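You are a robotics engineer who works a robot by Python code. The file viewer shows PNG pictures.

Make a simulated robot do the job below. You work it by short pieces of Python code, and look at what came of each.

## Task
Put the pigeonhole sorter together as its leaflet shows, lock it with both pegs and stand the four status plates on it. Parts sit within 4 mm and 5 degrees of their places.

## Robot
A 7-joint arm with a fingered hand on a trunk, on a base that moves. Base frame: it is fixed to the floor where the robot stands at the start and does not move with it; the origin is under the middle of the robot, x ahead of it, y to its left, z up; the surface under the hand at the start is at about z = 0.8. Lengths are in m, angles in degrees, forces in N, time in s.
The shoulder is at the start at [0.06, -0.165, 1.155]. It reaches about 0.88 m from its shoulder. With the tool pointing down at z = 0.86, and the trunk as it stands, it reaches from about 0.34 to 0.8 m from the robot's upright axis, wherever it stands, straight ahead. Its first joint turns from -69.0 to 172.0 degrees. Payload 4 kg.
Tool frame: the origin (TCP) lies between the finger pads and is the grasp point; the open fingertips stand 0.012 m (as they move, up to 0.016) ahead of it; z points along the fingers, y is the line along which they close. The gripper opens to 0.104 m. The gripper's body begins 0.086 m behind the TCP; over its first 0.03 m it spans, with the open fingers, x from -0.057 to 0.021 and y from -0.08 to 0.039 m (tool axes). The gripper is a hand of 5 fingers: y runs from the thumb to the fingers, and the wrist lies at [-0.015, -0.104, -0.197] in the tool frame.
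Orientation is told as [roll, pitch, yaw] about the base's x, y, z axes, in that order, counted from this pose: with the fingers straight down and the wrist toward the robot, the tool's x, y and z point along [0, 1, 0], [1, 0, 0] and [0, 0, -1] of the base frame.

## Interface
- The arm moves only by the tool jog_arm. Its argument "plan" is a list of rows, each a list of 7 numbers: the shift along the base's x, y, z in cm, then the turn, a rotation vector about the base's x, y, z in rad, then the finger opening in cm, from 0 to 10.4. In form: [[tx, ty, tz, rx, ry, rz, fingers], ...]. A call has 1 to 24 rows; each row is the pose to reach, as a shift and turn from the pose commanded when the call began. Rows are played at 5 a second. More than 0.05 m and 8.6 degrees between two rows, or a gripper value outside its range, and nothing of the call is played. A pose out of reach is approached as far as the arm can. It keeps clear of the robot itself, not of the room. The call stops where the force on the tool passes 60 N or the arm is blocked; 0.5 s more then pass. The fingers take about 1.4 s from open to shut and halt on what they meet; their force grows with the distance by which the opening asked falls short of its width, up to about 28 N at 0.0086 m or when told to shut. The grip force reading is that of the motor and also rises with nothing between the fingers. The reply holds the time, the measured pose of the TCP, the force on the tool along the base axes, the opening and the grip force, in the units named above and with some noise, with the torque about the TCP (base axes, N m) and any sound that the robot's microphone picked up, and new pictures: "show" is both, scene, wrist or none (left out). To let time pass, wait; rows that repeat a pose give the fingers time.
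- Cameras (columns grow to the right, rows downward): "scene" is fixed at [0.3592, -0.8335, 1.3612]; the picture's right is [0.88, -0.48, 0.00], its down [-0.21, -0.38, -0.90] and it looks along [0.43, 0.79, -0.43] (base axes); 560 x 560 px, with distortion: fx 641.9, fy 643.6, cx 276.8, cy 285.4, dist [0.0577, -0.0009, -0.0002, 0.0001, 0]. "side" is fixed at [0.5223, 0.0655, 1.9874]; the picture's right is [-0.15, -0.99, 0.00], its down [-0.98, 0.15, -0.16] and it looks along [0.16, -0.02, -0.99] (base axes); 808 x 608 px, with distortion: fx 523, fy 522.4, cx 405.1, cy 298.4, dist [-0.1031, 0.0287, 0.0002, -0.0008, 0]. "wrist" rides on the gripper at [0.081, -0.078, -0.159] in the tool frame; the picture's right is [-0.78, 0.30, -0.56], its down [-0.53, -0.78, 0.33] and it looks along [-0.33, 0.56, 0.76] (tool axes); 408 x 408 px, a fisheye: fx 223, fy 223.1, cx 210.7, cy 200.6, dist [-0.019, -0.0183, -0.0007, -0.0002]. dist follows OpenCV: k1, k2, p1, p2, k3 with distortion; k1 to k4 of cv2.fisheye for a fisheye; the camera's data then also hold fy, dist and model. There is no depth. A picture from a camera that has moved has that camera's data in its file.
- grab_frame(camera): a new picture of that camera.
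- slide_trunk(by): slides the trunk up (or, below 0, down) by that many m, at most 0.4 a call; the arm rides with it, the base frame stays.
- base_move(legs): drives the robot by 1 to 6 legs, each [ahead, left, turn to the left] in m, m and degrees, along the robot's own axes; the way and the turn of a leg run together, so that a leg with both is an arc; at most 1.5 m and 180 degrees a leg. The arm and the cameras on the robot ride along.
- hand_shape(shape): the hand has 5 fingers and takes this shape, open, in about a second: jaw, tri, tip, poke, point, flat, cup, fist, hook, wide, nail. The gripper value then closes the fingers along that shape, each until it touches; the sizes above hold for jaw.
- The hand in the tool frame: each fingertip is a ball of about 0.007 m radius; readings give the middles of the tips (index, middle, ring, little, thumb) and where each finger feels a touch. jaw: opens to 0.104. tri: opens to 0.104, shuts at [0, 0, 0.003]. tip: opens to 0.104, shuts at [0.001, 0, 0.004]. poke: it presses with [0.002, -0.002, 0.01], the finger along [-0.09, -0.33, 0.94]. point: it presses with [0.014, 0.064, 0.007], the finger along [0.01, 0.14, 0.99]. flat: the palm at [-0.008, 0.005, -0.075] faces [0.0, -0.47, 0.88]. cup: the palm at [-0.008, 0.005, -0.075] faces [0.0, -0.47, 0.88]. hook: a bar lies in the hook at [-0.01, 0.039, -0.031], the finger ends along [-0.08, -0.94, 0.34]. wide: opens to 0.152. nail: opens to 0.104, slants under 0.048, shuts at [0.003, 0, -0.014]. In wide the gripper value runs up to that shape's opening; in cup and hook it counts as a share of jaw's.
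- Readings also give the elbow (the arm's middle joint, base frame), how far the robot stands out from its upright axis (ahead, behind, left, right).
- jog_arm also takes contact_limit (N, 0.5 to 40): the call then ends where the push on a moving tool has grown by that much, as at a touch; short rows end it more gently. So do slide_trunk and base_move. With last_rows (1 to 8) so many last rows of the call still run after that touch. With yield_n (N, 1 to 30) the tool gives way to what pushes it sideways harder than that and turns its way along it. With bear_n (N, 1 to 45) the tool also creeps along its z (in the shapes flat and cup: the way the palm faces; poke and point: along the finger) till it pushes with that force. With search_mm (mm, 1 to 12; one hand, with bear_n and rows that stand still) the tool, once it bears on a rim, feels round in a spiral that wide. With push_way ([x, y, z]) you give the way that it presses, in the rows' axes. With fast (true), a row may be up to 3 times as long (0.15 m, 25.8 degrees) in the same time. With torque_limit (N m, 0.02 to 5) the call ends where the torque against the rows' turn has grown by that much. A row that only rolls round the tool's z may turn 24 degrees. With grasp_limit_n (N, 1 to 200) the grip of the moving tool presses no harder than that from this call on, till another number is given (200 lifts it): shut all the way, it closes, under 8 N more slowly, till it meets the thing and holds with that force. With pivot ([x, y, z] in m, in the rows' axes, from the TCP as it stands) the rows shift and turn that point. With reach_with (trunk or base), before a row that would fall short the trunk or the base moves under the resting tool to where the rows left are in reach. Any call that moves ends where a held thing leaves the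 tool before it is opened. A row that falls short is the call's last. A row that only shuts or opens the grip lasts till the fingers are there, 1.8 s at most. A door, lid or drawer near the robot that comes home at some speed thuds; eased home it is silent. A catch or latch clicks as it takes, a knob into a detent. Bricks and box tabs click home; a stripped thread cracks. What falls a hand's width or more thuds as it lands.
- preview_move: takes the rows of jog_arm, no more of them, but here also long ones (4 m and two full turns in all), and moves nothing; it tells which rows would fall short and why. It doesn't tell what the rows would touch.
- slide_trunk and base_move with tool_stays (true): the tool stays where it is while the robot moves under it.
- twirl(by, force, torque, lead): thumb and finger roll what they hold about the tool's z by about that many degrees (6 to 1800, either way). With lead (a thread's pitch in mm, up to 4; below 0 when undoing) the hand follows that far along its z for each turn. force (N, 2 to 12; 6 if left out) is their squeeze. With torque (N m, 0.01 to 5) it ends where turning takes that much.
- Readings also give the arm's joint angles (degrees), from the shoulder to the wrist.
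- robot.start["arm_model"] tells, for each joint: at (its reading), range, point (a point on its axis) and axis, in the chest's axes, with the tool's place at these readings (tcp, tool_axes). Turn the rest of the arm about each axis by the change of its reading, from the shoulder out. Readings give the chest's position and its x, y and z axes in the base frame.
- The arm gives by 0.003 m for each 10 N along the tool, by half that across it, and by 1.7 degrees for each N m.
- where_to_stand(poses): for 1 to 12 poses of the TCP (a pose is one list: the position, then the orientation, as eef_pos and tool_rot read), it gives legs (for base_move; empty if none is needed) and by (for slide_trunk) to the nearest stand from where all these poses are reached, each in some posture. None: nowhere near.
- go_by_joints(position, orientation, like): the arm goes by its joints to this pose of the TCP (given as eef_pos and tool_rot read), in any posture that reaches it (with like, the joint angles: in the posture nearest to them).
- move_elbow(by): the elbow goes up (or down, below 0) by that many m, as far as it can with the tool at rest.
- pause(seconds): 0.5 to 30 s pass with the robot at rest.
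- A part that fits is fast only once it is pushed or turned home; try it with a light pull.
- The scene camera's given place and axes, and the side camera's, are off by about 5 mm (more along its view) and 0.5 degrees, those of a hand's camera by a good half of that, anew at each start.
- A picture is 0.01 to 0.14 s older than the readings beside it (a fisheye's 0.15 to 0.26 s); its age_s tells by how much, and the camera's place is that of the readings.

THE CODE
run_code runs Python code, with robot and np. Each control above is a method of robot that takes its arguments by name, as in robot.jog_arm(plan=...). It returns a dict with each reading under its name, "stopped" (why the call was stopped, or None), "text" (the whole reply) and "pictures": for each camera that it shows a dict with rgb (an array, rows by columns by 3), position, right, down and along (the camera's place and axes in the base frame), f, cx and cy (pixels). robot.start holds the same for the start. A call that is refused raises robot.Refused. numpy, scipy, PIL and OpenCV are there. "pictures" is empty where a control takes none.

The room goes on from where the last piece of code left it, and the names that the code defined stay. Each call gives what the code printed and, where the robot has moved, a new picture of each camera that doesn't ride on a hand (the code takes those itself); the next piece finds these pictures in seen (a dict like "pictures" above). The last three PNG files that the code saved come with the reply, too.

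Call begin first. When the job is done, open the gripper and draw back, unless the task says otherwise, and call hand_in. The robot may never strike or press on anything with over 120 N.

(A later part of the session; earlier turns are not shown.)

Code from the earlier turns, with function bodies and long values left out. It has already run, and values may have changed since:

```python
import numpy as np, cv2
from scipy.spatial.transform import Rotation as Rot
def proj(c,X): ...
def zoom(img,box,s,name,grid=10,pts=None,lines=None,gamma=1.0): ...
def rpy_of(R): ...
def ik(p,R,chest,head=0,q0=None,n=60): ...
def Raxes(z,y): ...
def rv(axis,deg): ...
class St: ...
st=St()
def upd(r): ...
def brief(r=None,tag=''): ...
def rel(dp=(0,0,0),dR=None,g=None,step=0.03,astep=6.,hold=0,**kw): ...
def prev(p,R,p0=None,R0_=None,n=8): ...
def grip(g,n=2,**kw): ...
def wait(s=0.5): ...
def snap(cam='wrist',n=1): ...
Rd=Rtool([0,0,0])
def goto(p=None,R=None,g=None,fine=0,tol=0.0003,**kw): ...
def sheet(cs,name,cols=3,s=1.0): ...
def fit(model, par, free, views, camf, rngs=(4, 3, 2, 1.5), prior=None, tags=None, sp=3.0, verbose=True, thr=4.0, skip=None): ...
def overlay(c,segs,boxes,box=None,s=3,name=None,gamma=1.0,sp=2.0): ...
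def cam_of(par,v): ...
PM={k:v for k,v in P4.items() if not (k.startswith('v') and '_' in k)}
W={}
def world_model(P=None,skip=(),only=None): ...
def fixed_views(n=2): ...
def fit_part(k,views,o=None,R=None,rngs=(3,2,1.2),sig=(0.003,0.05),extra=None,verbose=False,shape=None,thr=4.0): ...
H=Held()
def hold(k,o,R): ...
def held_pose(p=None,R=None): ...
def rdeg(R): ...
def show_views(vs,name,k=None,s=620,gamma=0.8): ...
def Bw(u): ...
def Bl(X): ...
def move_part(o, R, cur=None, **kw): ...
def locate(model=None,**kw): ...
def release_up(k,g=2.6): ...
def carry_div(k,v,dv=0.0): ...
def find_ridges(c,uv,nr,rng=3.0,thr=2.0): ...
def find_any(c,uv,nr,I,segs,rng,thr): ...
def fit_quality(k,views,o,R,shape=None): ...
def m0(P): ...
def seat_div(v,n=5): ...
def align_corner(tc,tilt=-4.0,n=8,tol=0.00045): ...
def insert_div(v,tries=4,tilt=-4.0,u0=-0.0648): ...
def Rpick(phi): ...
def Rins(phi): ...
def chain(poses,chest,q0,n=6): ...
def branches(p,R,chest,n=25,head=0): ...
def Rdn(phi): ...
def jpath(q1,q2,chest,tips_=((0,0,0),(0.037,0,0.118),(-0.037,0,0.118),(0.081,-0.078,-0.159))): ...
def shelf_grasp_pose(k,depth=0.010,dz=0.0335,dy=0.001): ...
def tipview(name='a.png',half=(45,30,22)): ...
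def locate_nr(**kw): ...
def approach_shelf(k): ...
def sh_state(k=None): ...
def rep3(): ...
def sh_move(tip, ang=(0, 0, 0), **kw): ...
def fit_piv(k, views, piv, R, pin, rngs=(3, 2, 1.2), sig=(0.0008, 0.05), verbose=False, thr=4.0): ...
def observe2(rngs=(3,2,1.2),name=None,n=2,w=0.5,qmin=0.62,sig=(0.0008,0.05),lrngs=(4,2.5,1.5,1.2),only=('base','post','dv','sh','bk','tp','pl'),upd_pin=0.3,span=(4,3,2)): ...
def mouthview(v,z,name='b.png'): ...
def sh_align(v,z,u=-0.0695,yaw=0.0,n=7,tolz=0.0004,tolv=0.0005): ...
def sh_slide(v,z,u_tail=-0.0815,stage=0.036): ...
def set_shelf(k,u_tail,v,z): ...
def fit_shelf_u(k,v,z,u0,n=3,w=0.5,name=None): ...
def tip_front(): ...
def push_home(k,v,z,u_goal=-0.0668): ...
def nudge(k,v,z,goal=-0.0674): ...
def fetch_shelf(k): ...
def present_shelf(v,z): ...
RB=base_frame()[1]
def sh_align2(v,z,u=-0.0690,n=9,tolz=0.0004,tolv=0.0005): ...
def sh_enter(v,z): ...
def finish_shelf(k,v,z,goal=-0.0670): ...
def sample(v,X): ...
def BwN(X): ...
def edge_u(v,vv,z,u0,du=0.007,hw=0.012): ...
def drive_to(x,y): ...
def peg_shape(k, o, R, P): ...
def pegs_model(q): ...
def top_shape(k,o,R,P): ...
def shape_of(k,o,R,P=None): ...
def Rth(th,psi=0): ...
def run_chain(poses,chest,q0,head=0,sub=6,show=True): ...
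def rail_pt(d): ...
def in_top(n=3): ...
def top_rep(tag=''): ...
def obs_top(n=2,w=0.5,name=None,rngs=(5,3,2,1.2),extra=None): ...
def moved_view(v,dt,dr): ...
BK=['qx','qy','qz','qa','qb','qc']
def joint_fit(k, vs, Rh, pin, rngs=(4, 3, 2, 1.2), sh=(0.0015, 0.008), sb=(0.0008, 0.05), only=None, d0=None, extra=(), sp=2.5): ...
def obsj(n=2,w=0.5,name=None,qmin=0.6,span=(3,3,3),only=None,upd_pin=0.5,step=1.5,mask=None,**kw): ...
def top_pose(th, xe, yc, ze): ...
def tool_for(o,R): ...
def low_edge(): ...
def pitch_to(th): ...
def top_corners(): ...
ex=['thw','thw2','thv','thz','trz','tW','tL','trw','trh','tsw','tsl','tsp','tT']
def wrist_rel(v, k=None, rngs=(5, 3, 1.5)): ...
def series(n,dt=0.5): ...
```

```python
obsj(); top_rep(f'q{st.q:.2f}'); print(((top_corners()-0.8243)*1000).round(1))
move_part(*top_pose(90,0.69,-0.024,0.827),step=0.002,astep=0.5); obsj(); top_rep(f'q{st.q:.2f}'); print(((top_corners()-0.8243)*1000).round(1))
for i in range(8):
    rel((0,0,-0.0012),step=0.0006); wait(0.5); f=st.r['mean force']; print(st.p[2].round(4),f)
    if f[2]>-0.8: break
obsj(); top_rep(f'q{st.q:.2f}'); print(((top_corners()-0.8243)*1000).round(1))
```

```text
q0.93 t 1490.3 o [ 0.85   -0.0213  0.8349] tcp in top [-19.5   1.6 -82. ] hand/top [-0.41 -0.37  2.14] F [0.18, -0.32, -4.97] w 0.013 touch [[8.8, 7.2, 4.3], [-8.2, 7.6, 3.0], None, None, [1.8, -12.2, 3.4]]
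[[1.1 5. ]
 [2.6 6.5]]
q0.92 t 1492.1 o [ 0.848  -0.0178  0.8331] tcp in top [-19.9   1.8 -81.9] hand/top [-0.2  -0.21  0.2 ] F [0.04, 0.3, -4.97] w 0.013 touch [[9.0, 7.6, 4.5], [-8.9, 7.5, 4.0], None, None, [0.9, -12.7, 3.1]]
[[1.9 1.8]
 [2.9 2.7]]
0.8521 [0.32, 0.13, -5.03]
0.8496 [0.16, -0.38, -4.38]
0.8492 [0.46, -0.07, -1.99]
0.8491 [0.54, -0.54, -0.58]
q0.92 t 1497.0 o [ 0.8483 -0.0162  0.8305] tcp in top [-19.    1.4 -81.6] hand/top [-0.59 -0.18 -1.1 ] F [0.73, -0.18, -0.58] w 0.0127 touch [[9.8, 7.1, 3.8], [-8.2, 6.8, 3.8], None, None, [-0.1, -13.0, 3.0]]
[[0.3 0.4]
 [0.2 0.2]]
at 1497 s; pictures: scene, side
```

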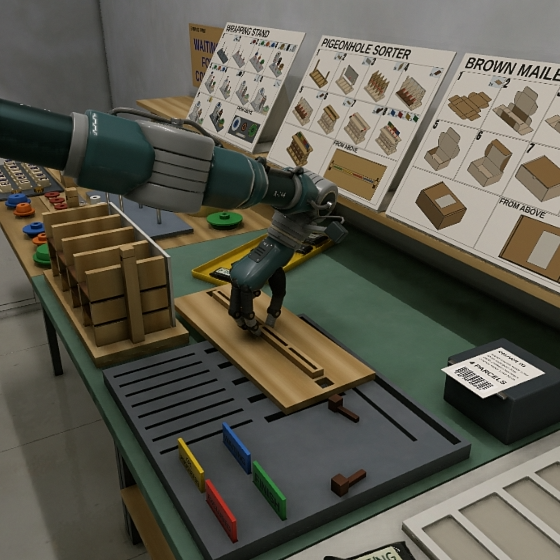

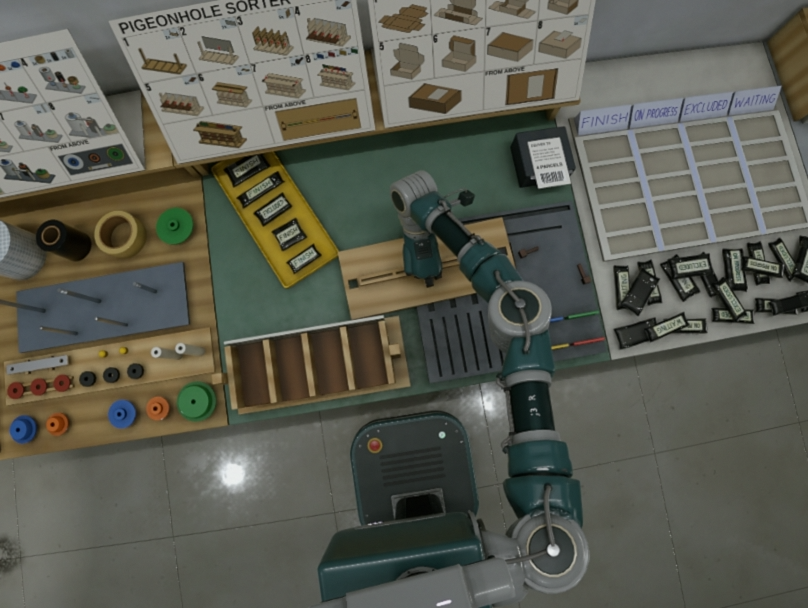

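```python
grip(2.8,n=2); H.k=None; rel((0,0,0.025),step=0.004)
for p,R in [((0.76,-0.03,0.93),Rth(70)),((0.76,-0.05,0.99),Rth(35)),((0.78,-0.15,1.08),Rth(0))]:
    t=prev(p,R).split('\n')[0]; print(t); assert t.startswith('every')
    goto(p,R,step=0.025,astep=5)
upd(robot.slide_trunk(by=0.04))
ch=st.r['chest position']; p=(0.72,-0.12,1.12); q,e,m,pts=ik(p,Rd,ch,q0=np.radians([50,55,-50,110,45,-80,50]),n=150); print(np.degrees(q).round(0),e,m,ch)
r=upd(robot.go_by_joints(position=list(p),orientation=[0,0,0],like=[float(x) for x in np.degrees(q)])); brief(r); print(st.r['joint angles'])
for cx,cy,cz in [(0.2136,0.082,1.31),(0.16,0.082,1.31),(0.16,0.16,1.31),(0.2136,0.16,1.31),(0.2136,0.16,1.38)]:
    print(cx,cy,cz); run_chain([((0.77,-0.02,0.85),Rd),((0.77,-0.02,1.04),Rd),((0.585,0.25,1.04),Rd),((0.585,0.25,0.975),Rd)],(cx,cy,cz),st.r['joint angles'])
```

```text
every row is in reach
every row is in reach
every row is in reach
[ 77.  67. -74. 123.  58. -75.  58.] 1.2875438839931198e-16 20.570835003073242 [0.2141, 0.0806, 1.3093]
 p [0.7197, -0.1207, 1.1201] rot [-0.2, 0.1, -0.1] F [-0.1, 0.4, -0.2] M [-0.01, 0.01, 0.03] w 0.0275 gf 0.1 | 
[74.1, 66.6, -69.8, 124.0, 56.9, -77.5, 57.6]
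0.2136 0.082 1.31
    [ 37.  36. -63.  95.  18. -63.  59.] 0.0 49 elbow [ 0.45 -0.27  1.09]
    [ 62.  45. -68. 112.  40. -80.  62.] 0.0 32 elbow [ 0.5  -0.31  1.2 ]
    [  91.   -2. -104.  116.   53.  -95.  121.] 0.0 20 elbow [ 0.61 -0.05  1.31]
    [  77.   -1. -105.  112.   39.  -98.  116.] 0.0 17 elbow [ 0.6  -0.06  1.23]
0.16 0.082 1.31
    [ 42.  31. -63.  83.  22. -58.  54.] 0.0 54 elbow [ 0.43 -0.24  1.1 ]
    [ 63.  39. -66. 100.  41. -77.  56.] 0.0 38 elbow [ 0.47 -0.28  1.2 ]
    [  87.    2. -101.  109.   49.  -93.  110.] 0.0 22 elbow [ 0.56 -0.07  1.29]
    [  75.    3. -101.  105.   37.  -93.  106.] 0.0 22 elbow [ 0.55 -0.08  1.22]
0.16 0.16 1.31
    [ 41.  40. -60.  83.  29. -52.  48.] 0.0 61 elbow [ 0.4  -0.21  1.11]
    [ 59.  49. -61. 100.  45. -72.  47.] 0.0 43 elbow [ 0.43 -0.25  1.2 ]
    [ 84.  16. -99. 121.  45. -94. 107.] 0.0 21 elbow [ 0.55 -0.08  1.28]
    [  73.   16. -100.  117.   33.  -93.  104.] 0.0 22 elbow [ 0.53 -0.08  1.21]
0.2136 0.16 1.31
    [ 35.  46. -60.  95.  24. -55.  54.] 0.0 49 elbow [ 0.42 -0.23  1.11]
    [ 56.  55. -61. 112.  44. -74.  53.] 0.0 32 elbow [ 0.45 -0.27  1.2 ]
    [  89.   12. -104.  128.   48.  -97.  119.] 0.0 16 elbow [ 0.61 -0.05  1.3 ]
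    [  75.   13. -106.  124.   34.  -98.  114.] 0.0 17 elbow [ 0.59 -0.06  1.22]
0.2136 0.16 1.38
    [ 30.  40. -59.  84.  18. -47.  53.] 0.0 60 elbow [ 0.42 -0.21  1.15]
    [ 43.  51. -55. 108.  35. -69.  51.] 0.0 36 elbow [ 0.43 -0.26  1.22]
    [  59.   16.  -93.  124.   22. -106.   99.] 0.0 9 elbow [ 0.56 -0.08  1.21]
    [ 48.  17. -93. 117.  11. -99.  95.] 0.0 16 elbow [ 0.52 -0.08  1.16]
at 1512 s; pictures: scene, side
```

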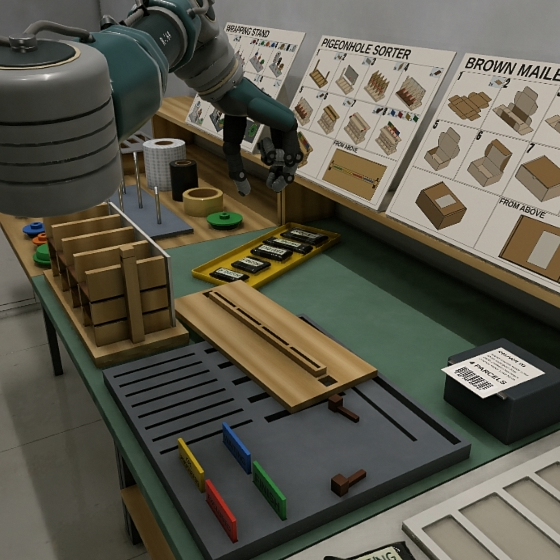

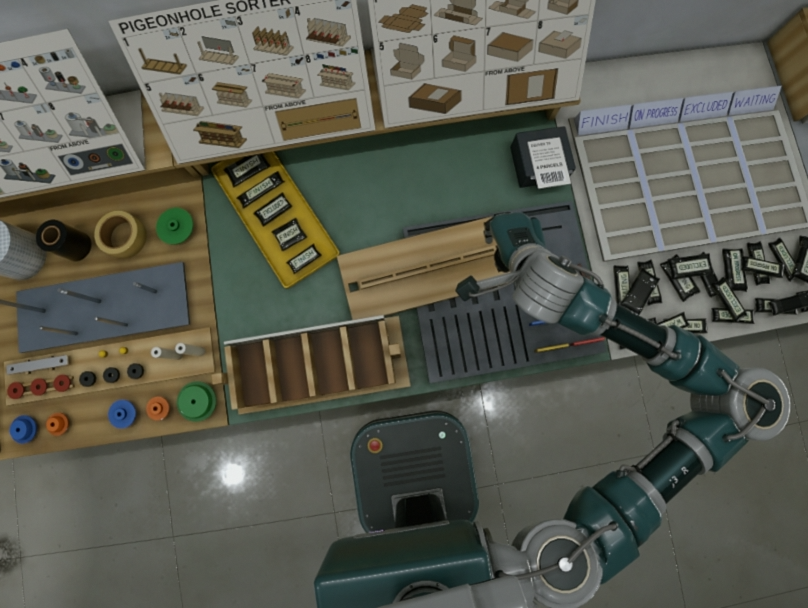

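```python
drive_to(0.135,0.16)
goto((0.76,-0.02,0.95),Rd,step=0.02)
def locate_wo(k,**kw):
    def mdl(P):
        s,b=world_model(P); return [x for x in s if not x[4].startswith(k)],b
    return locate(model=mdl,**kw)
v=locate_wo('tp',n=3,rngs=(4,2.5,1.5,1.2)); vs=[v]+fixed_views(3); W['tp']=fit_part('tp',vs,rngs=(3,2,1.2)); o,R=W['tp']; print(o,rdeg(R@top_pose(90,0,0,0)[1].T),st.tp-st.p)
show_views(vs,'a.png','tp')
def top_mid(): o,R=W['tp']; return o-R[:,2]*PM['trz']-R[:,0]*PM['tT']/2   # middle of the upper face
Rg=Rot.from_rotvec(R[:,1]*np.radians(-3.0)).as_matrix()@Raxes(R[:,0],R[:,2]); print(rpy_of(Rg),top_mid(),(Rg@np.array([0,-0.02,0.003])).round(4))
```

```text
[0.1353, 0.1587, 0.2] None [ 0.6438 -0.0465  1.1212]
[ 0.8472 -0.0127  0.8306] [-0.03  0.09  5.22] [ 0.0009  0.0002 -0.0008]
[-0.0285 -2.9123  6.4464] [ 0.7684 -0.0216  0.8367] [-0.0197 -0.0022 -0.004 ]
at 1517 s; pictures: scene, side, a.png
```

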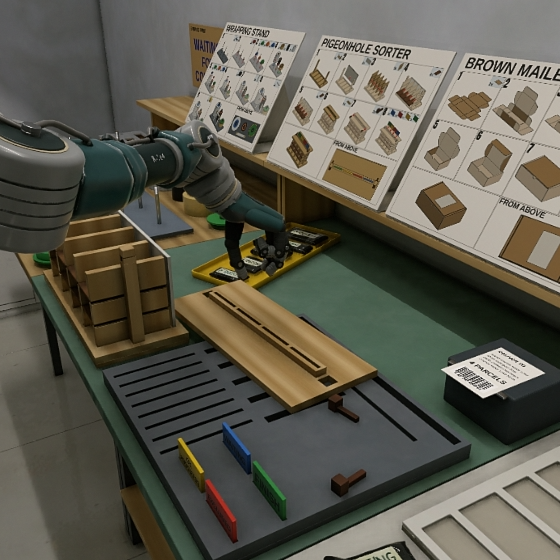

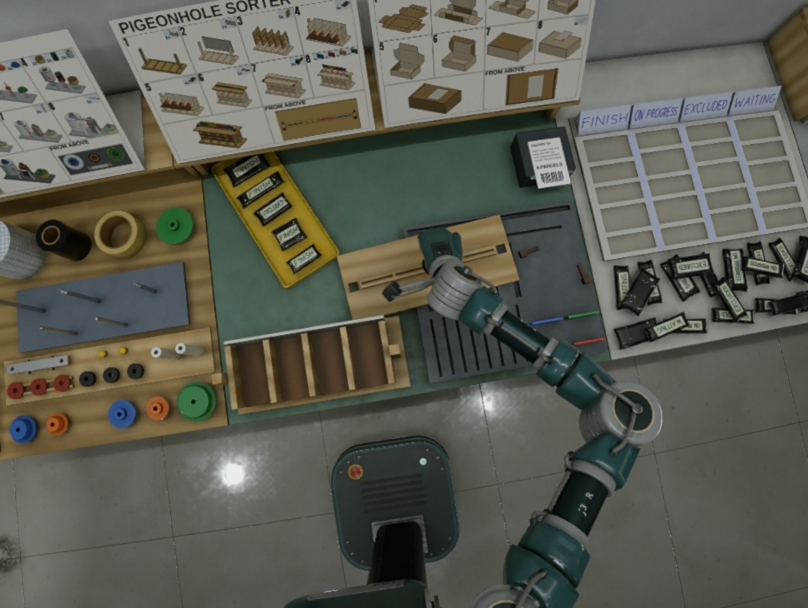

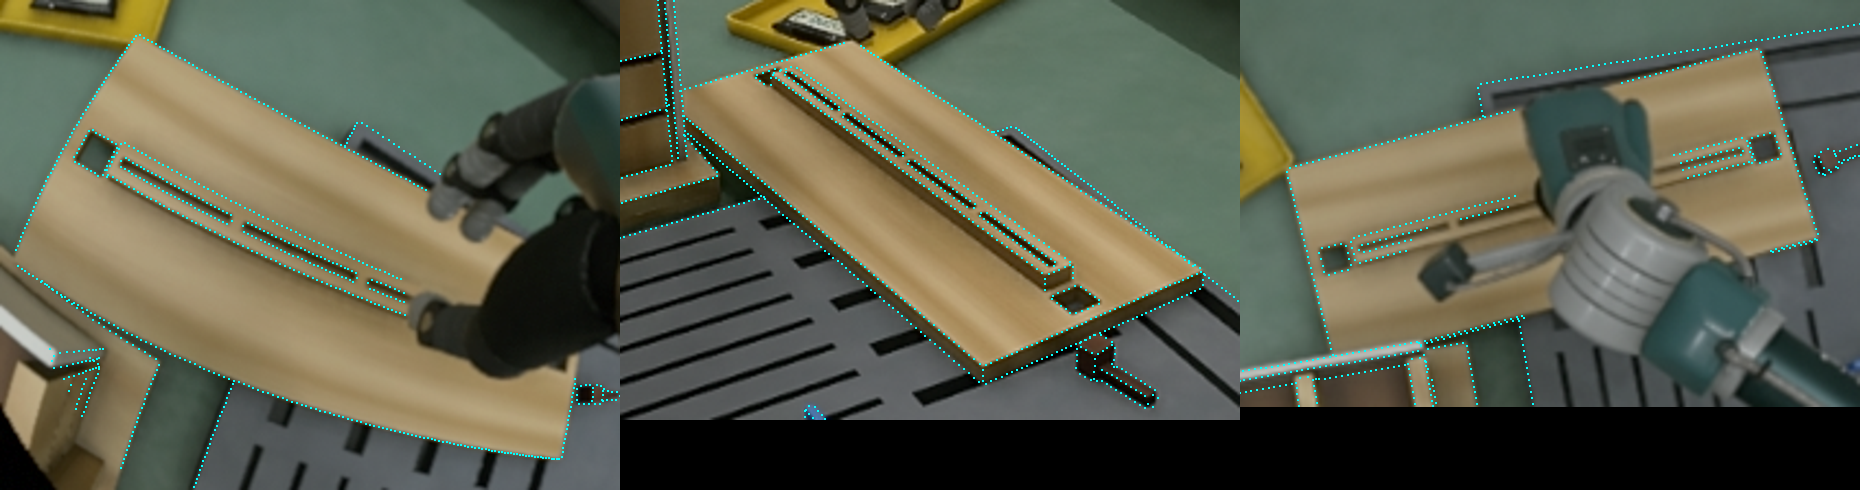

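```python
goto(top_mid()+[0,0,0.035],Rg,step=0.01)
tgt=lambda h: top_mid()+[0,0,h]+Rg[:,1]*0.0012
for i in range(4):
    locate(n=2,rngs=(4,2.5,1.5,1.2)); e=tgt(0.019)-st.tp; print((e*1000).round(1),rdeg(Rg@st.tR.T))
    if np.abs(e[:2]).max()<0.0005 and abs(e[2])<0.002 and np.abs(rdeg(Rg@st.tR.T)).max()<0.5: break
    rel(e,Rg@st.tR.T if np.abs(rdeg(Rg@st.tR.T)).max()>0.4 else None,step=0.003,hold=1,contact_limit=3)
r=rel((0,0,-0.010),step=0.0007,contact_limit=2.5); brief(r); locate(n=2); o,R=W['tp']; top_rep(); print(st.r['fingertips'])
```

```text
[ -0.6   1.3 -15. ] [-0.53  0.12  0.09]
[ 0.4  0.  -0.9] [0.04 0.19 0.05]
 p [0.7715, -0.0221, 0.849] rot [-0.1, -3.1, 6.4] F [-0.1, 0.4, -0.1] M [0.0, -0.01, -0.03] w 0.0269 gf 0.1 | joints allow a turn about the tool's z of: [120.0, -20.0] ; stopped in row 15: the force on the tool changed by as much as was asked; the commanded pose now lies on the row's line, as far along as the tool got
 t 1525.8 o [ 0.8472 -0.0127  0.8306] tcp in top [-18.7  -0.5 -77.9] hand/top [  0.1   -5.01 179.87] F [-0.34, -0.21, -0.16] w 0.0269 touch []
[[0.0095, 0.0214, 0.0054], [-0.0074, 0.0209, 0.0045], [-0.025, -0.0066, -0.055], [-0.0359, -0.0073, -0.0623], [-0.0001, -0.0222, 0.0023]]
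at 1526 s; pictures: scene, side
```

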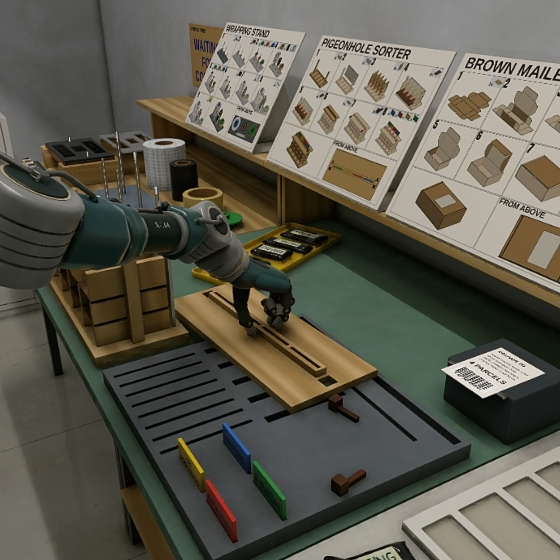

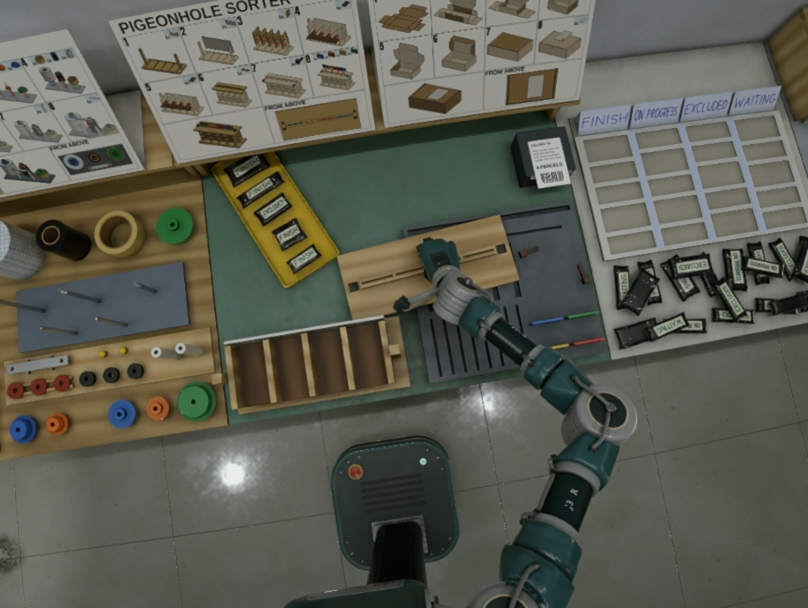

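```python
rel((0,0,0.001),Rot.from_rotvec(R[:,1]*np.radians(-3.0)).as_matrix(),step=0.001,astep=1,hold=1)
locate(n=2); top_rep()
e=tgt(0.012)-st.tp; e[2]=0; 
if np.linalg.norm(e)>0.0007: rel(e,step=0.001,hold=1)
r=rel((0,0,-0.005),step=0.0005,contact_limit=3.5); wait(0.5); locate(n=2); top_rep(); print(st.r['fingertips'])
if st.r['mean force'][2]<1.5: rel((0,0,-0.0012),step=0.0004,hold=1); wait(0.5); locate(n=2); top_rep()
r=grip(0.0,n=3,grasp_limit_n=15); wait(0.5); locate(n=2); top_rep(); print(st.r['fingertips'])
hold('tp',*W['tp']); H.pin=W['tp'][1].T@(st.tp-W['tp'][0]); obsj(name='a.png'); top_rep(f'q{st.q:.2f}')
fv=st.vs[1]; u=proj(cam_of(PM,fv),st.p)[0].astype(int)
sheet([zoom(st.vs[0],(140,180,270,310),6,None,grid=0,gamma=0.6),zoom(fv,(u[0]-35,u[1]-40,u[0]+35,u[1]+30),11,None,grid=0,gamma=0.6)],'b.png',cols=2)
```

```text
t 1527.1 o [ 0.8472 -0.0127  0.8306] tcp in top [-20.    0.  -78.1] hand/top [  -0.21    9.45 -179.4 ] F [-0.07, 0.09, 0.56] w 0.0273 touch []
 t 1529.5 o [ 0.8472 -0.0127  0.8306] tcp in top [-20.   -0.9 -78. ] hand/top [  -0.25    9.49 -179.36] F [0.19, 0.21, 0.16] w 0.0273 touch []
[[0.0095, 0.0214, 0.0054], [-0.0074, 0.0209, 0.0045], [-0.025, -0.0066, -0.055], [-0.0359, -0.0073, -0.0623], [0.0001, -0.0228, 0.0026]]
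 t 1531.4 o [ 0.8472 -0.0127  0.8306] tcp in top [-19.7  -0.5 -78.5] hand/top [  -0.24    9.34 -179.37] F [0.22, -1.09, 3.21] w 0.0275 touch [None, None, None, None, [3.1, -24.8, 12.0]]
 t 1534.3 o [ 0.8472 -0.0127  0.8306] tcp in top [-19.    0.5 -78.1] hand/top [  -0.12    9.49 -179.36] F [-0.59, -0.19, 2.62] w 0.0144 touch [[7.6, 8.0, 3.7], [-8.5, 7.8, 3.7], None, None, [-0.5, -11.7, 4.3]]
[[0.0077, 0.013, 0.0036], [-0.0079, 0.0122, 0.0036], [-0.0251, -0.0048, -0.0654], [-0.0365, -0.0054, -0.0711], [0.0, -0.0172, 0.0031]]
q0.85 t 1534.9 o [ 0.8476 -0.0123  0.8304] tcp in top [-19.1   0.8 -78.6] hand/top [  -0.01    9.4  -179.27] F [-0.06, -0.3, 2.86] w 0.0144 touch [[8.2, 8.2, 4.9], [-8.0, 7.7, 3.4], None, None, [0.2, -11.6, 3.4]]
at 1535 s; pictures: scene, side, a.png, b.png
```

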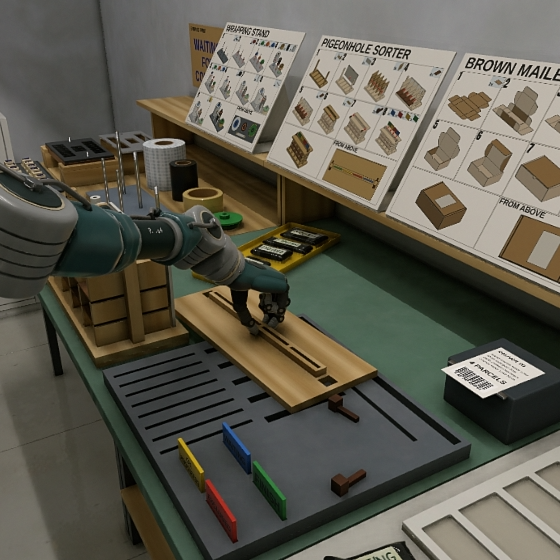

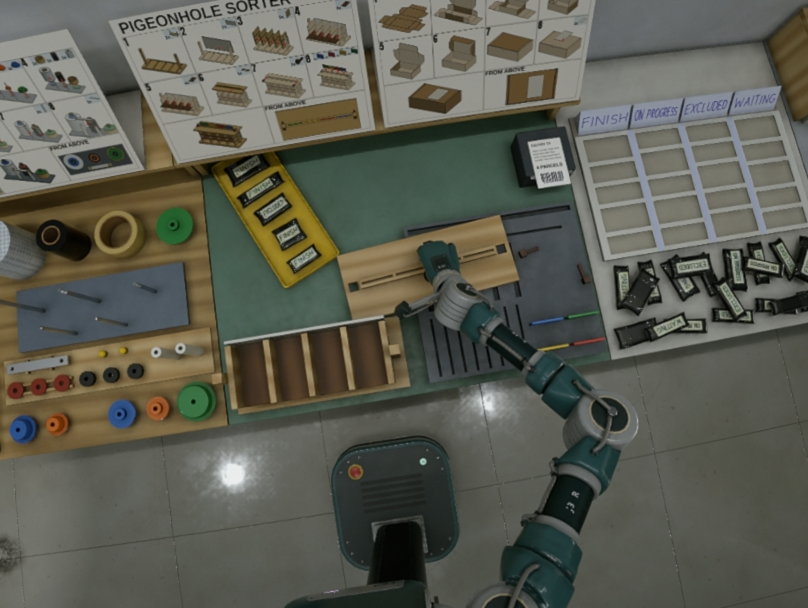

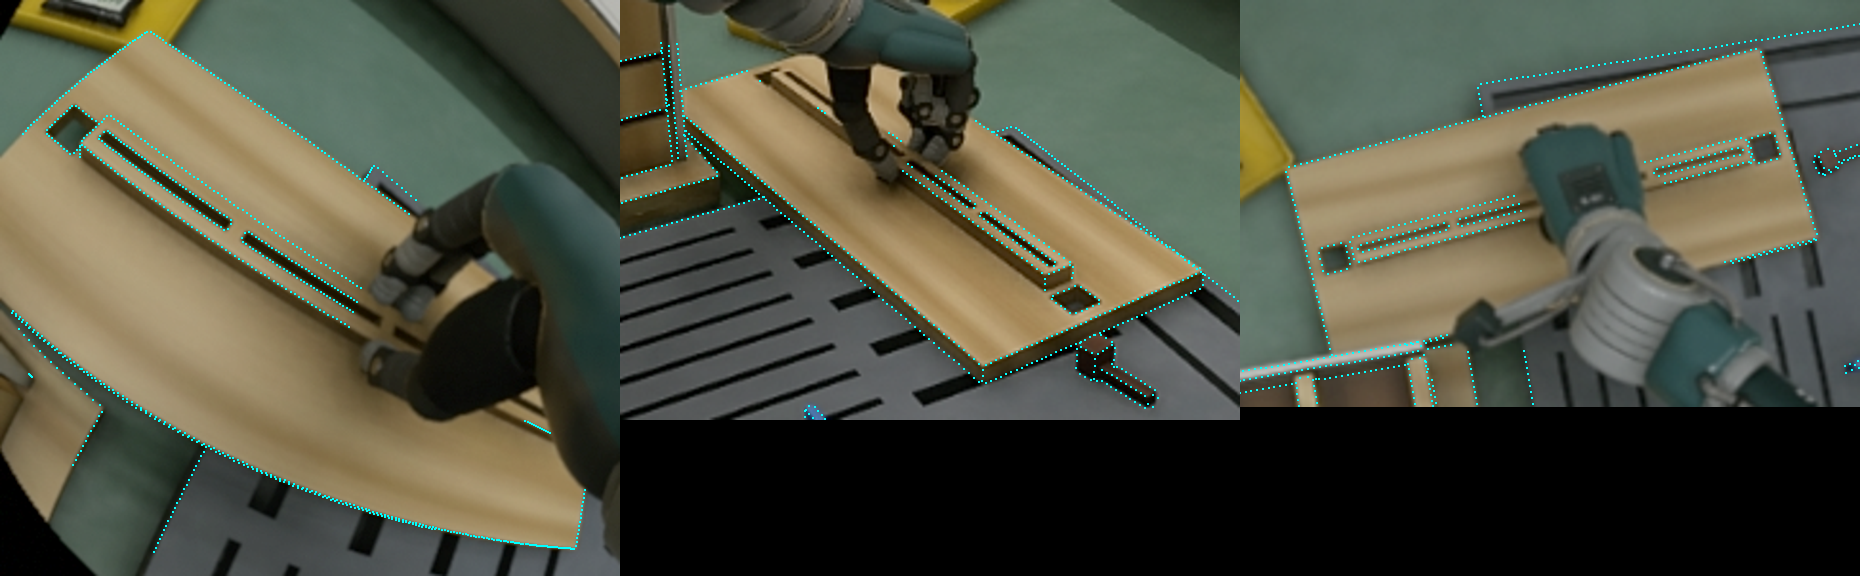

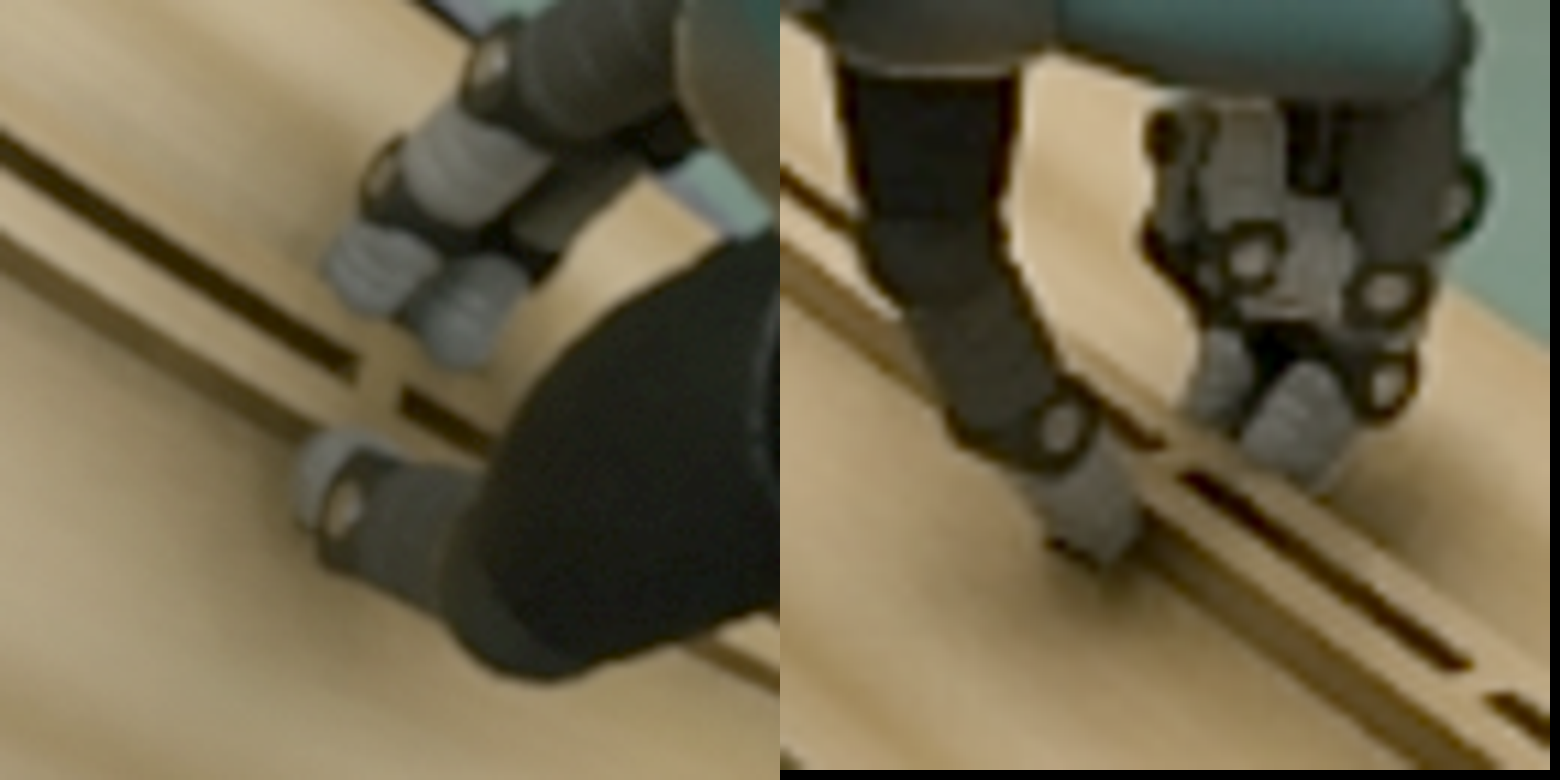

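```python
def top_rep(tag=''):
    o,R=W['tp']; ft=np.array(st.r['fingertips'])[[0,1,4]]; dep=[round(float((R[:,0]@(st.tp+st.tR@f-o)+PM['tT']/2+PM['trh'])*1000),1) for f in ft]
    print(tag,'t',st.r['t'],'tcp in top',(R.T@(st.tp-o)*1000).round(1),'top in hand',rdeg(st.tR.T@Raxes(R[:,0],R[:,2])),'depth',dep,'F',st.r.get('mean force'),'gf',st.r['grip_force'])
top_rep()
grip(0.0,n=2,grasp_limit_n=3)
D=Rot.from_rotvec(W['tp'][1][:,1]*np.radians(3.0)).as_matrix(); th_=st.tR@np.array([0,-0.017,0.003])
rel(th_-D@th_+[0,0,-0.0004],D,step=0.0005,astep=0.6,hold=1); wait(0.5); locate(n=2); top_rep(); print(st.r.get('touch'))
grip(0.0,n=3,grasp_limit_n=15); wait(0.5); locate(n=2); top_rep(); print(st.r.get('touch'))
hold('tp',*W['tp']); H.pin=W['tp'][1].T@(st.tp-W['tp'][0])
```

```text
t 1534.9 tcp in top [-19.1   0.8 -78.6] top in hand [6.   0.01 0.48] depth [1.1, 1.2, 3.8] F [-0.06, -0.3, 2.86] gf 15.0
 t 1538.0 tcp in top [-18.6   0.5 -77.6] top in hand [3.14 0.14 0.28] depth [2.7, 2.5, 2.9] F [0.16, -0.12, 3.87] gf 2.9
[[0.0082, 0.0092, 0.0039], [-0.0086, 0.0086, 0.0043], None, None, [-0.0005, -0.0136, 0.0052]]
 t 1539.9 tcp in top [-18.1   0.4 -77.9] top in hand [2.97 0.14 0.29] depth [3.3, 3.1, 4.1] F [-0.96, 0.27, 2.87] gf 14.9
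[[0.0078, 0.0074, 0.0033], [-0.0078, 0.008, 0.0031], None, None, [-0.0001, -0.0113, 0.0036]]
at 1540 s; pictures: scene, side
```

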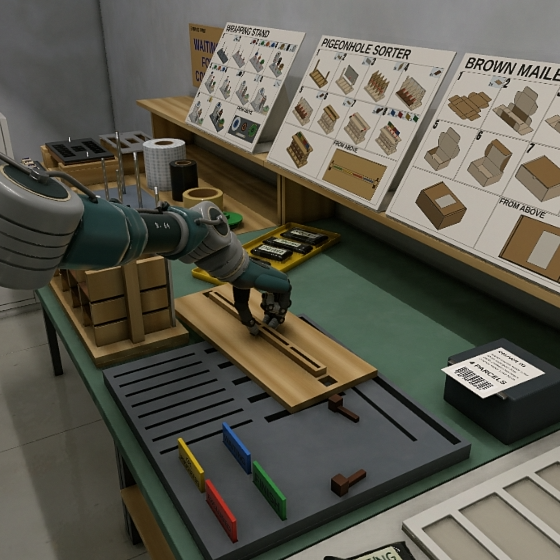

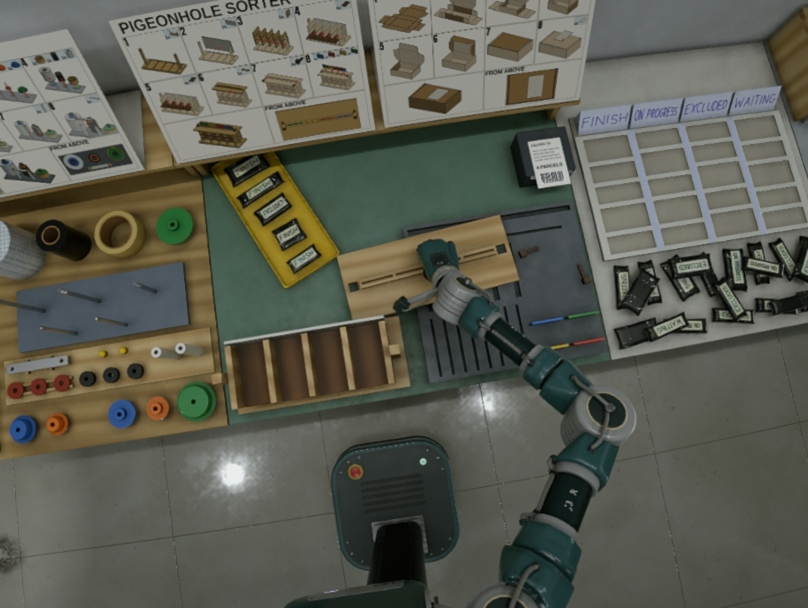

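```python
def flat_pose(x,y,zb,ang=(0,0,0)):
    # middle of the underside at x,y,zb
    R=RB@Rot.from_rotvec(np.radians(ang)).as_matrix()@rv((0,1,0),90)
    return np.array([x,y,zb])-R@np.array([PM['tT']/2,0,-PM['trz']]),R
def series(n,dt=0.5):
    out=[]
    for i in range(n):
        wait(dt); q,Rn,pin=wrist_rel(snap('wrist',1)); 
        if q>0.7: H.R=Rn; H.t=-Rn@H.pin
        out.append(np.r_[st.r['t'],rdeg(Raxes(Rn[:,0],Rn[:,2])),pin[0]*1000,q,st.r['grip_force'],st.r['mean force'][2]])
    print(np.array(out).round(2))
rel((0.002,0,0.009),step=0.001); W['tp']=held_pose(); 
move_part(*flat_pose(0.785,-0.021,0.834),step=0.002,astep=0.6); obsj(); top_rep(f'q{st.q:.2f}'); print(((top_corners()-0.8243)*1000).round(1))
series(12,0.8)
```

```text
q0.90 t 1545.2 tcp in top [-18.6   0.4 -77.9] top in hand [ 2.76  0.14 -0.44] depth [2.8, 2.7, 3.5] F [-0.23, 0.01, -4.95] gf 14.8
[[ 8.4  9.8]
 [ 8.7 10.1]]
[[1546.      2.59    0.13   -0.48  -18.3     0.89   14.6    -5.32]
 [1546.8     2.6     0.15   -0.49  -18.29    0.89   15.1    -4.9 ]
 [1547.6     2.61    0.06   -0.47  -18.27    0.89   14.8    -5.1 ]
 [1548.4     2.61    0.1    -0.45  -18.28    0.89   15.3    -5.42]
 [1549.2     2.6     0.08   -0.45  -18.26    0.89   14.9    -5.05]
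 [1550.      2.62    0.1    -0.44  -18.28    0.89   15.     -5.09]
 [1550.8     2.6     0.09   -0.45  -18.25    0.89   14.6    -5.13]
 [1551.6     2.59    0.1    -0.47  -18.31    0.88   15.     -5.29]
 [1552.4     2.61    0.1    -0.46  -18.3     0.88   14.9    -5.31]
 [1553.2     2.6     0.09   -0.46  -18.31    0.89   14.5    -5.19]
 [1554.      2.58    0.09   -0.47  -18.31    0.89   14.6    -4.78]
 [1554.8     2.6     0.1    -0.47  -18.3     0.89   14.7    -5.49]]
at 1555 s; pictures: scene, side
```

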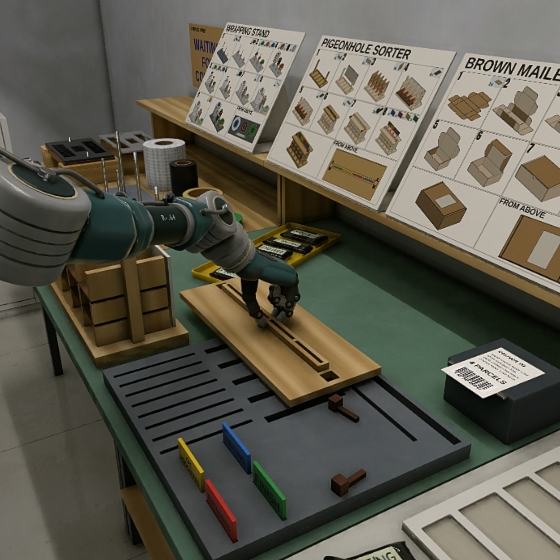

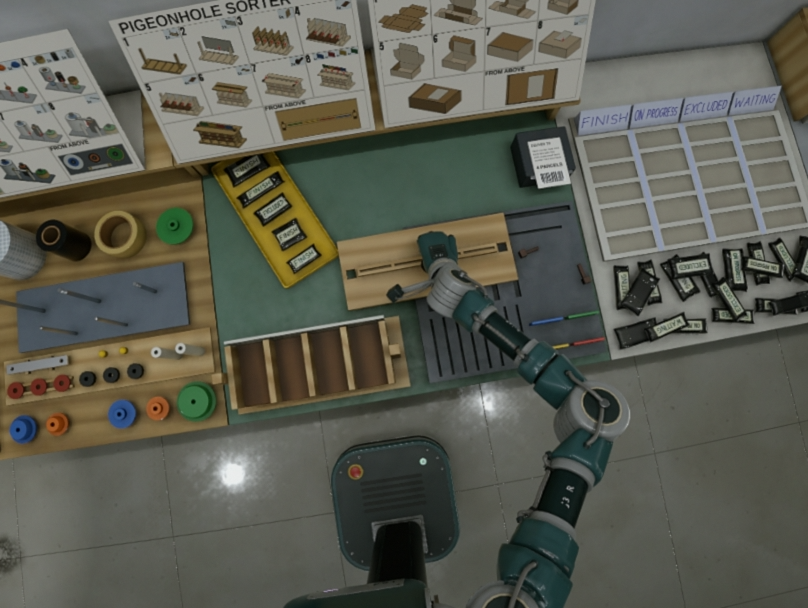

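```python
W['tp']=held_pose(); 
move_part(*flat_pose(0.78,-0.021,1.014),step=0.008); obsj(); top_rep(f'q{st.q:.2f}'); print(((top_corners()-0.9874)*1000).round(1),st.r['joint angles'])
assert top_corners().min()>1.0 and st.q>0.6
pc=Bw((PM['pu'],0,0)); print(pc, prev(tool_for(*flat_pose(pc[0],pc[1],1.01))[0],st.R))
move_part(*flat_pose(0.68,0.115,1.014),step=0.008); obsj(); top_rep(f'q{st.q:.2f}'); print(((top_corners()-0.9874)*1000).round(1),st.r['joint angles'])
assert top_corners().min()>1.0 and st.q>0.6
move_part(*flat_pose(pc[0],pc[1],1.006),step=0.007); obsj(name='a.png'); top_rep(f'q{st.q:.2f}'); print(((top_corners()-0.9874)*1000).round(1),st.r['joint angles'])
def holes():
    o,R=W['tp']; return np.array([Bl(o+R@np.array([PM['tT']/2,s*PM['thv'],-PM['thz']]))-np.array([PM['pu'],s*PM['pv'],PM['ph']]) for s in (1,-1)])
print((holes()*1000).round(1))
```

```text
q0.89 t 1560.8 tcp in top [-19.5   1.  -77.7] top in hand [ 2.55 -0.   -0.68] depth [2.0, 1.9, 2.5] F [-0.14, -0.13, -4.83] gf 15.7
[[25.8 25. ]
 [26.1 25.3]] [68.0, 48.0, -72.4, 95.3, 45.8, -64.7, 50.4]
[0.5846 0.2501 0.8226] every row is in reach
fingertips at the last pose, as now bent (base frame): [[0.599, 0.259, 1.033], [0.6, 0.243, 1.033], [0.58, 0.226, 1.101], [0.577, 0.214, 1.106], [0.569, 0.25, 1.032]]
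q0.88 t 1566.1 tcp in top [-20.   -0.4 -78.3] top in hand [ 3.18  0.18 -0.42] depth [1.2, 1.4, 2.7] F [0.1, -0.49, -5.09] gf 14.9
[[25.5 29. ]
 [23.3 26.8]] [66.9, 38.0, -76.4, 114.8, 35.0, -84.5, 72.7]
q0.92 t 1572.0 tcp in top [-19.7   0.7 -77.5] top in hand [ 3.05  1.27 -0.87] depth [1.5, 1.6, 3.0] F [-0.28, -0.05, -5.29] gf 15.0
[[14.8 21.9]
 [16.7 23.9]] [64.1, 15.4, -82.4, 117.9, 26.5, -104.5, 88.7]
[[ 0.3  2.1 22.4]
 [-0.3  1.9 16.1]]
at 1572 s; pictures: scene, side, a.png
```

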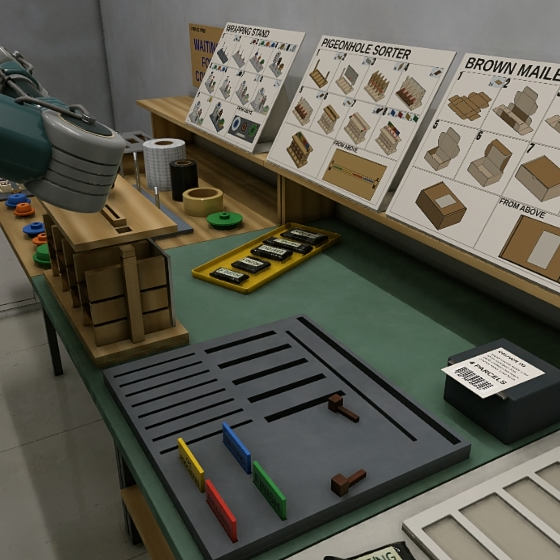

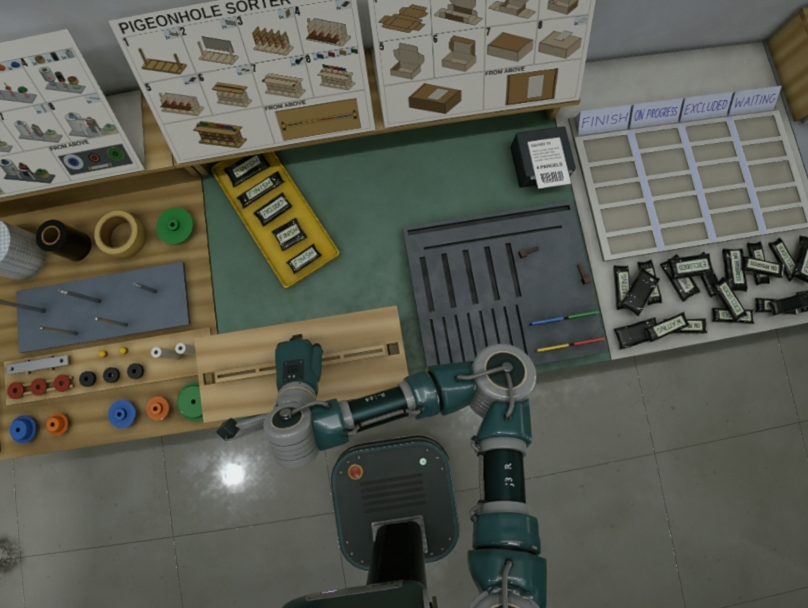

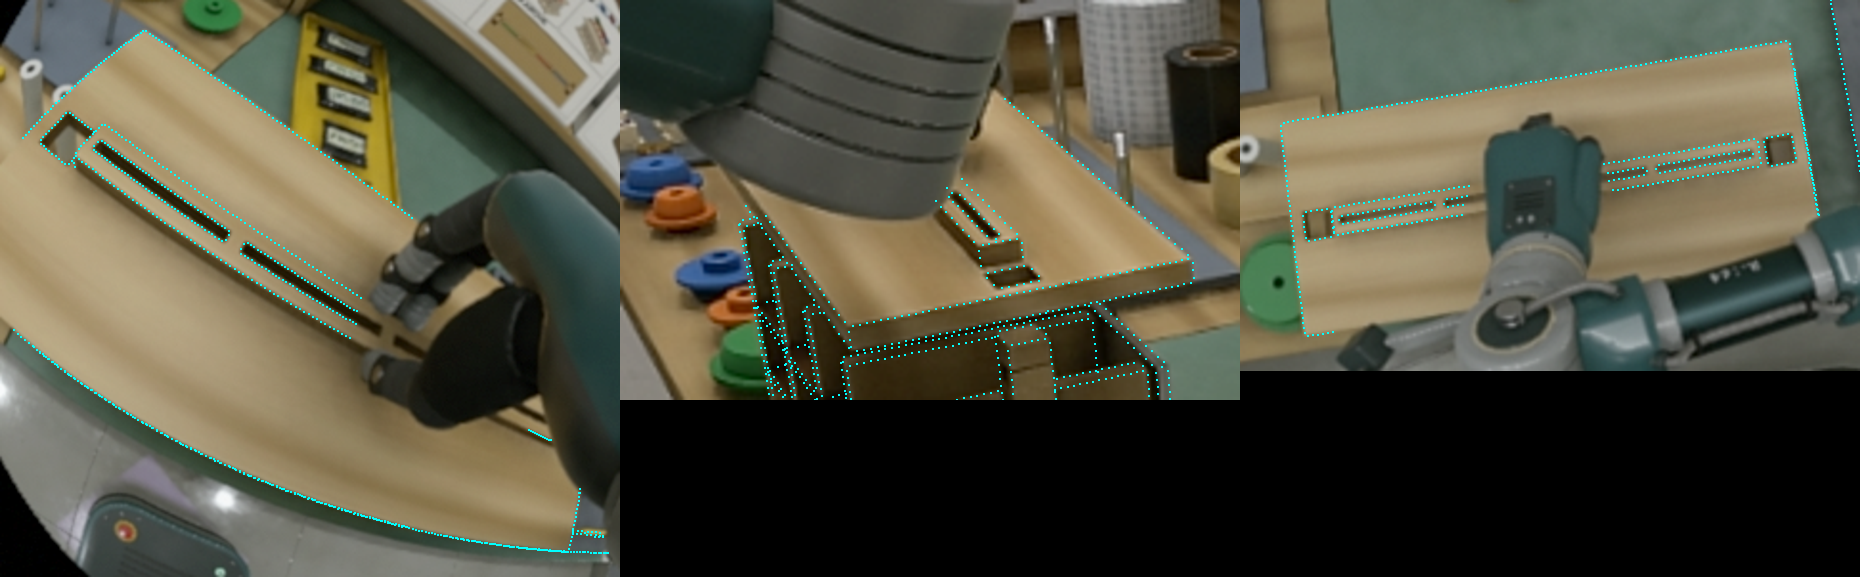

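```python
def tstate():
    obsj(); h=holes(); a=rdeg(W['tp'][1]@flat_pose(0,0,0)[1].T); top_rep(f'q{st.q:.2f}'); print('   holes L,R',(h*1000).round(1).tolist(),'ang',a); return h,a
h=holes(); m=h.mean(0)
rel(RB@np.array([-m[0],-m[1],0.004-h[:,2].min()]),step=0.002,hold=1); h,a=tstate()
c=cam_of(PM,st.vs[0]); sg,bx=world_model()
def hole_views(name='a.png'):
    sg,bx=world_model(); ims=[]
    for v,s,hw in [(st.vs[0],1,28),(st.vs[2],1,14),(st.vs[2],-1,14),(st.vs[1],-1,35)]:
        c=cam_of(PM,v); u=proj(c,Bw((PM['pu'],s*PM['pv'],PM['ph'])))[0].astype(int); u=np.maximum(u,hw)
        ims.append(overlay(c,sg,bx,box=(u[0]-hw,u[1]-hw,u[0]+hw,u[1]+hw),s=460,gamma=0.7,sp=2))
    sheet(ims,name,cols=4)
hole_views()
```

```text
q0.91 t 1574.2 tcp in top [-19.7   0.1 -77.4] top in hand [ 3.01  1.11 -1.8 ] depth [1.5, 1.6, 1.8] F [0.26, 0.1, -5.05] gf 15.1
   holes L,R [[-2.7, -0.8, 9.5], [2.7, -1.0, 5.0]] ang [ 0.75 -0.19  0.9 ]
at 1574 s; pictures: scene, side, a.png
```

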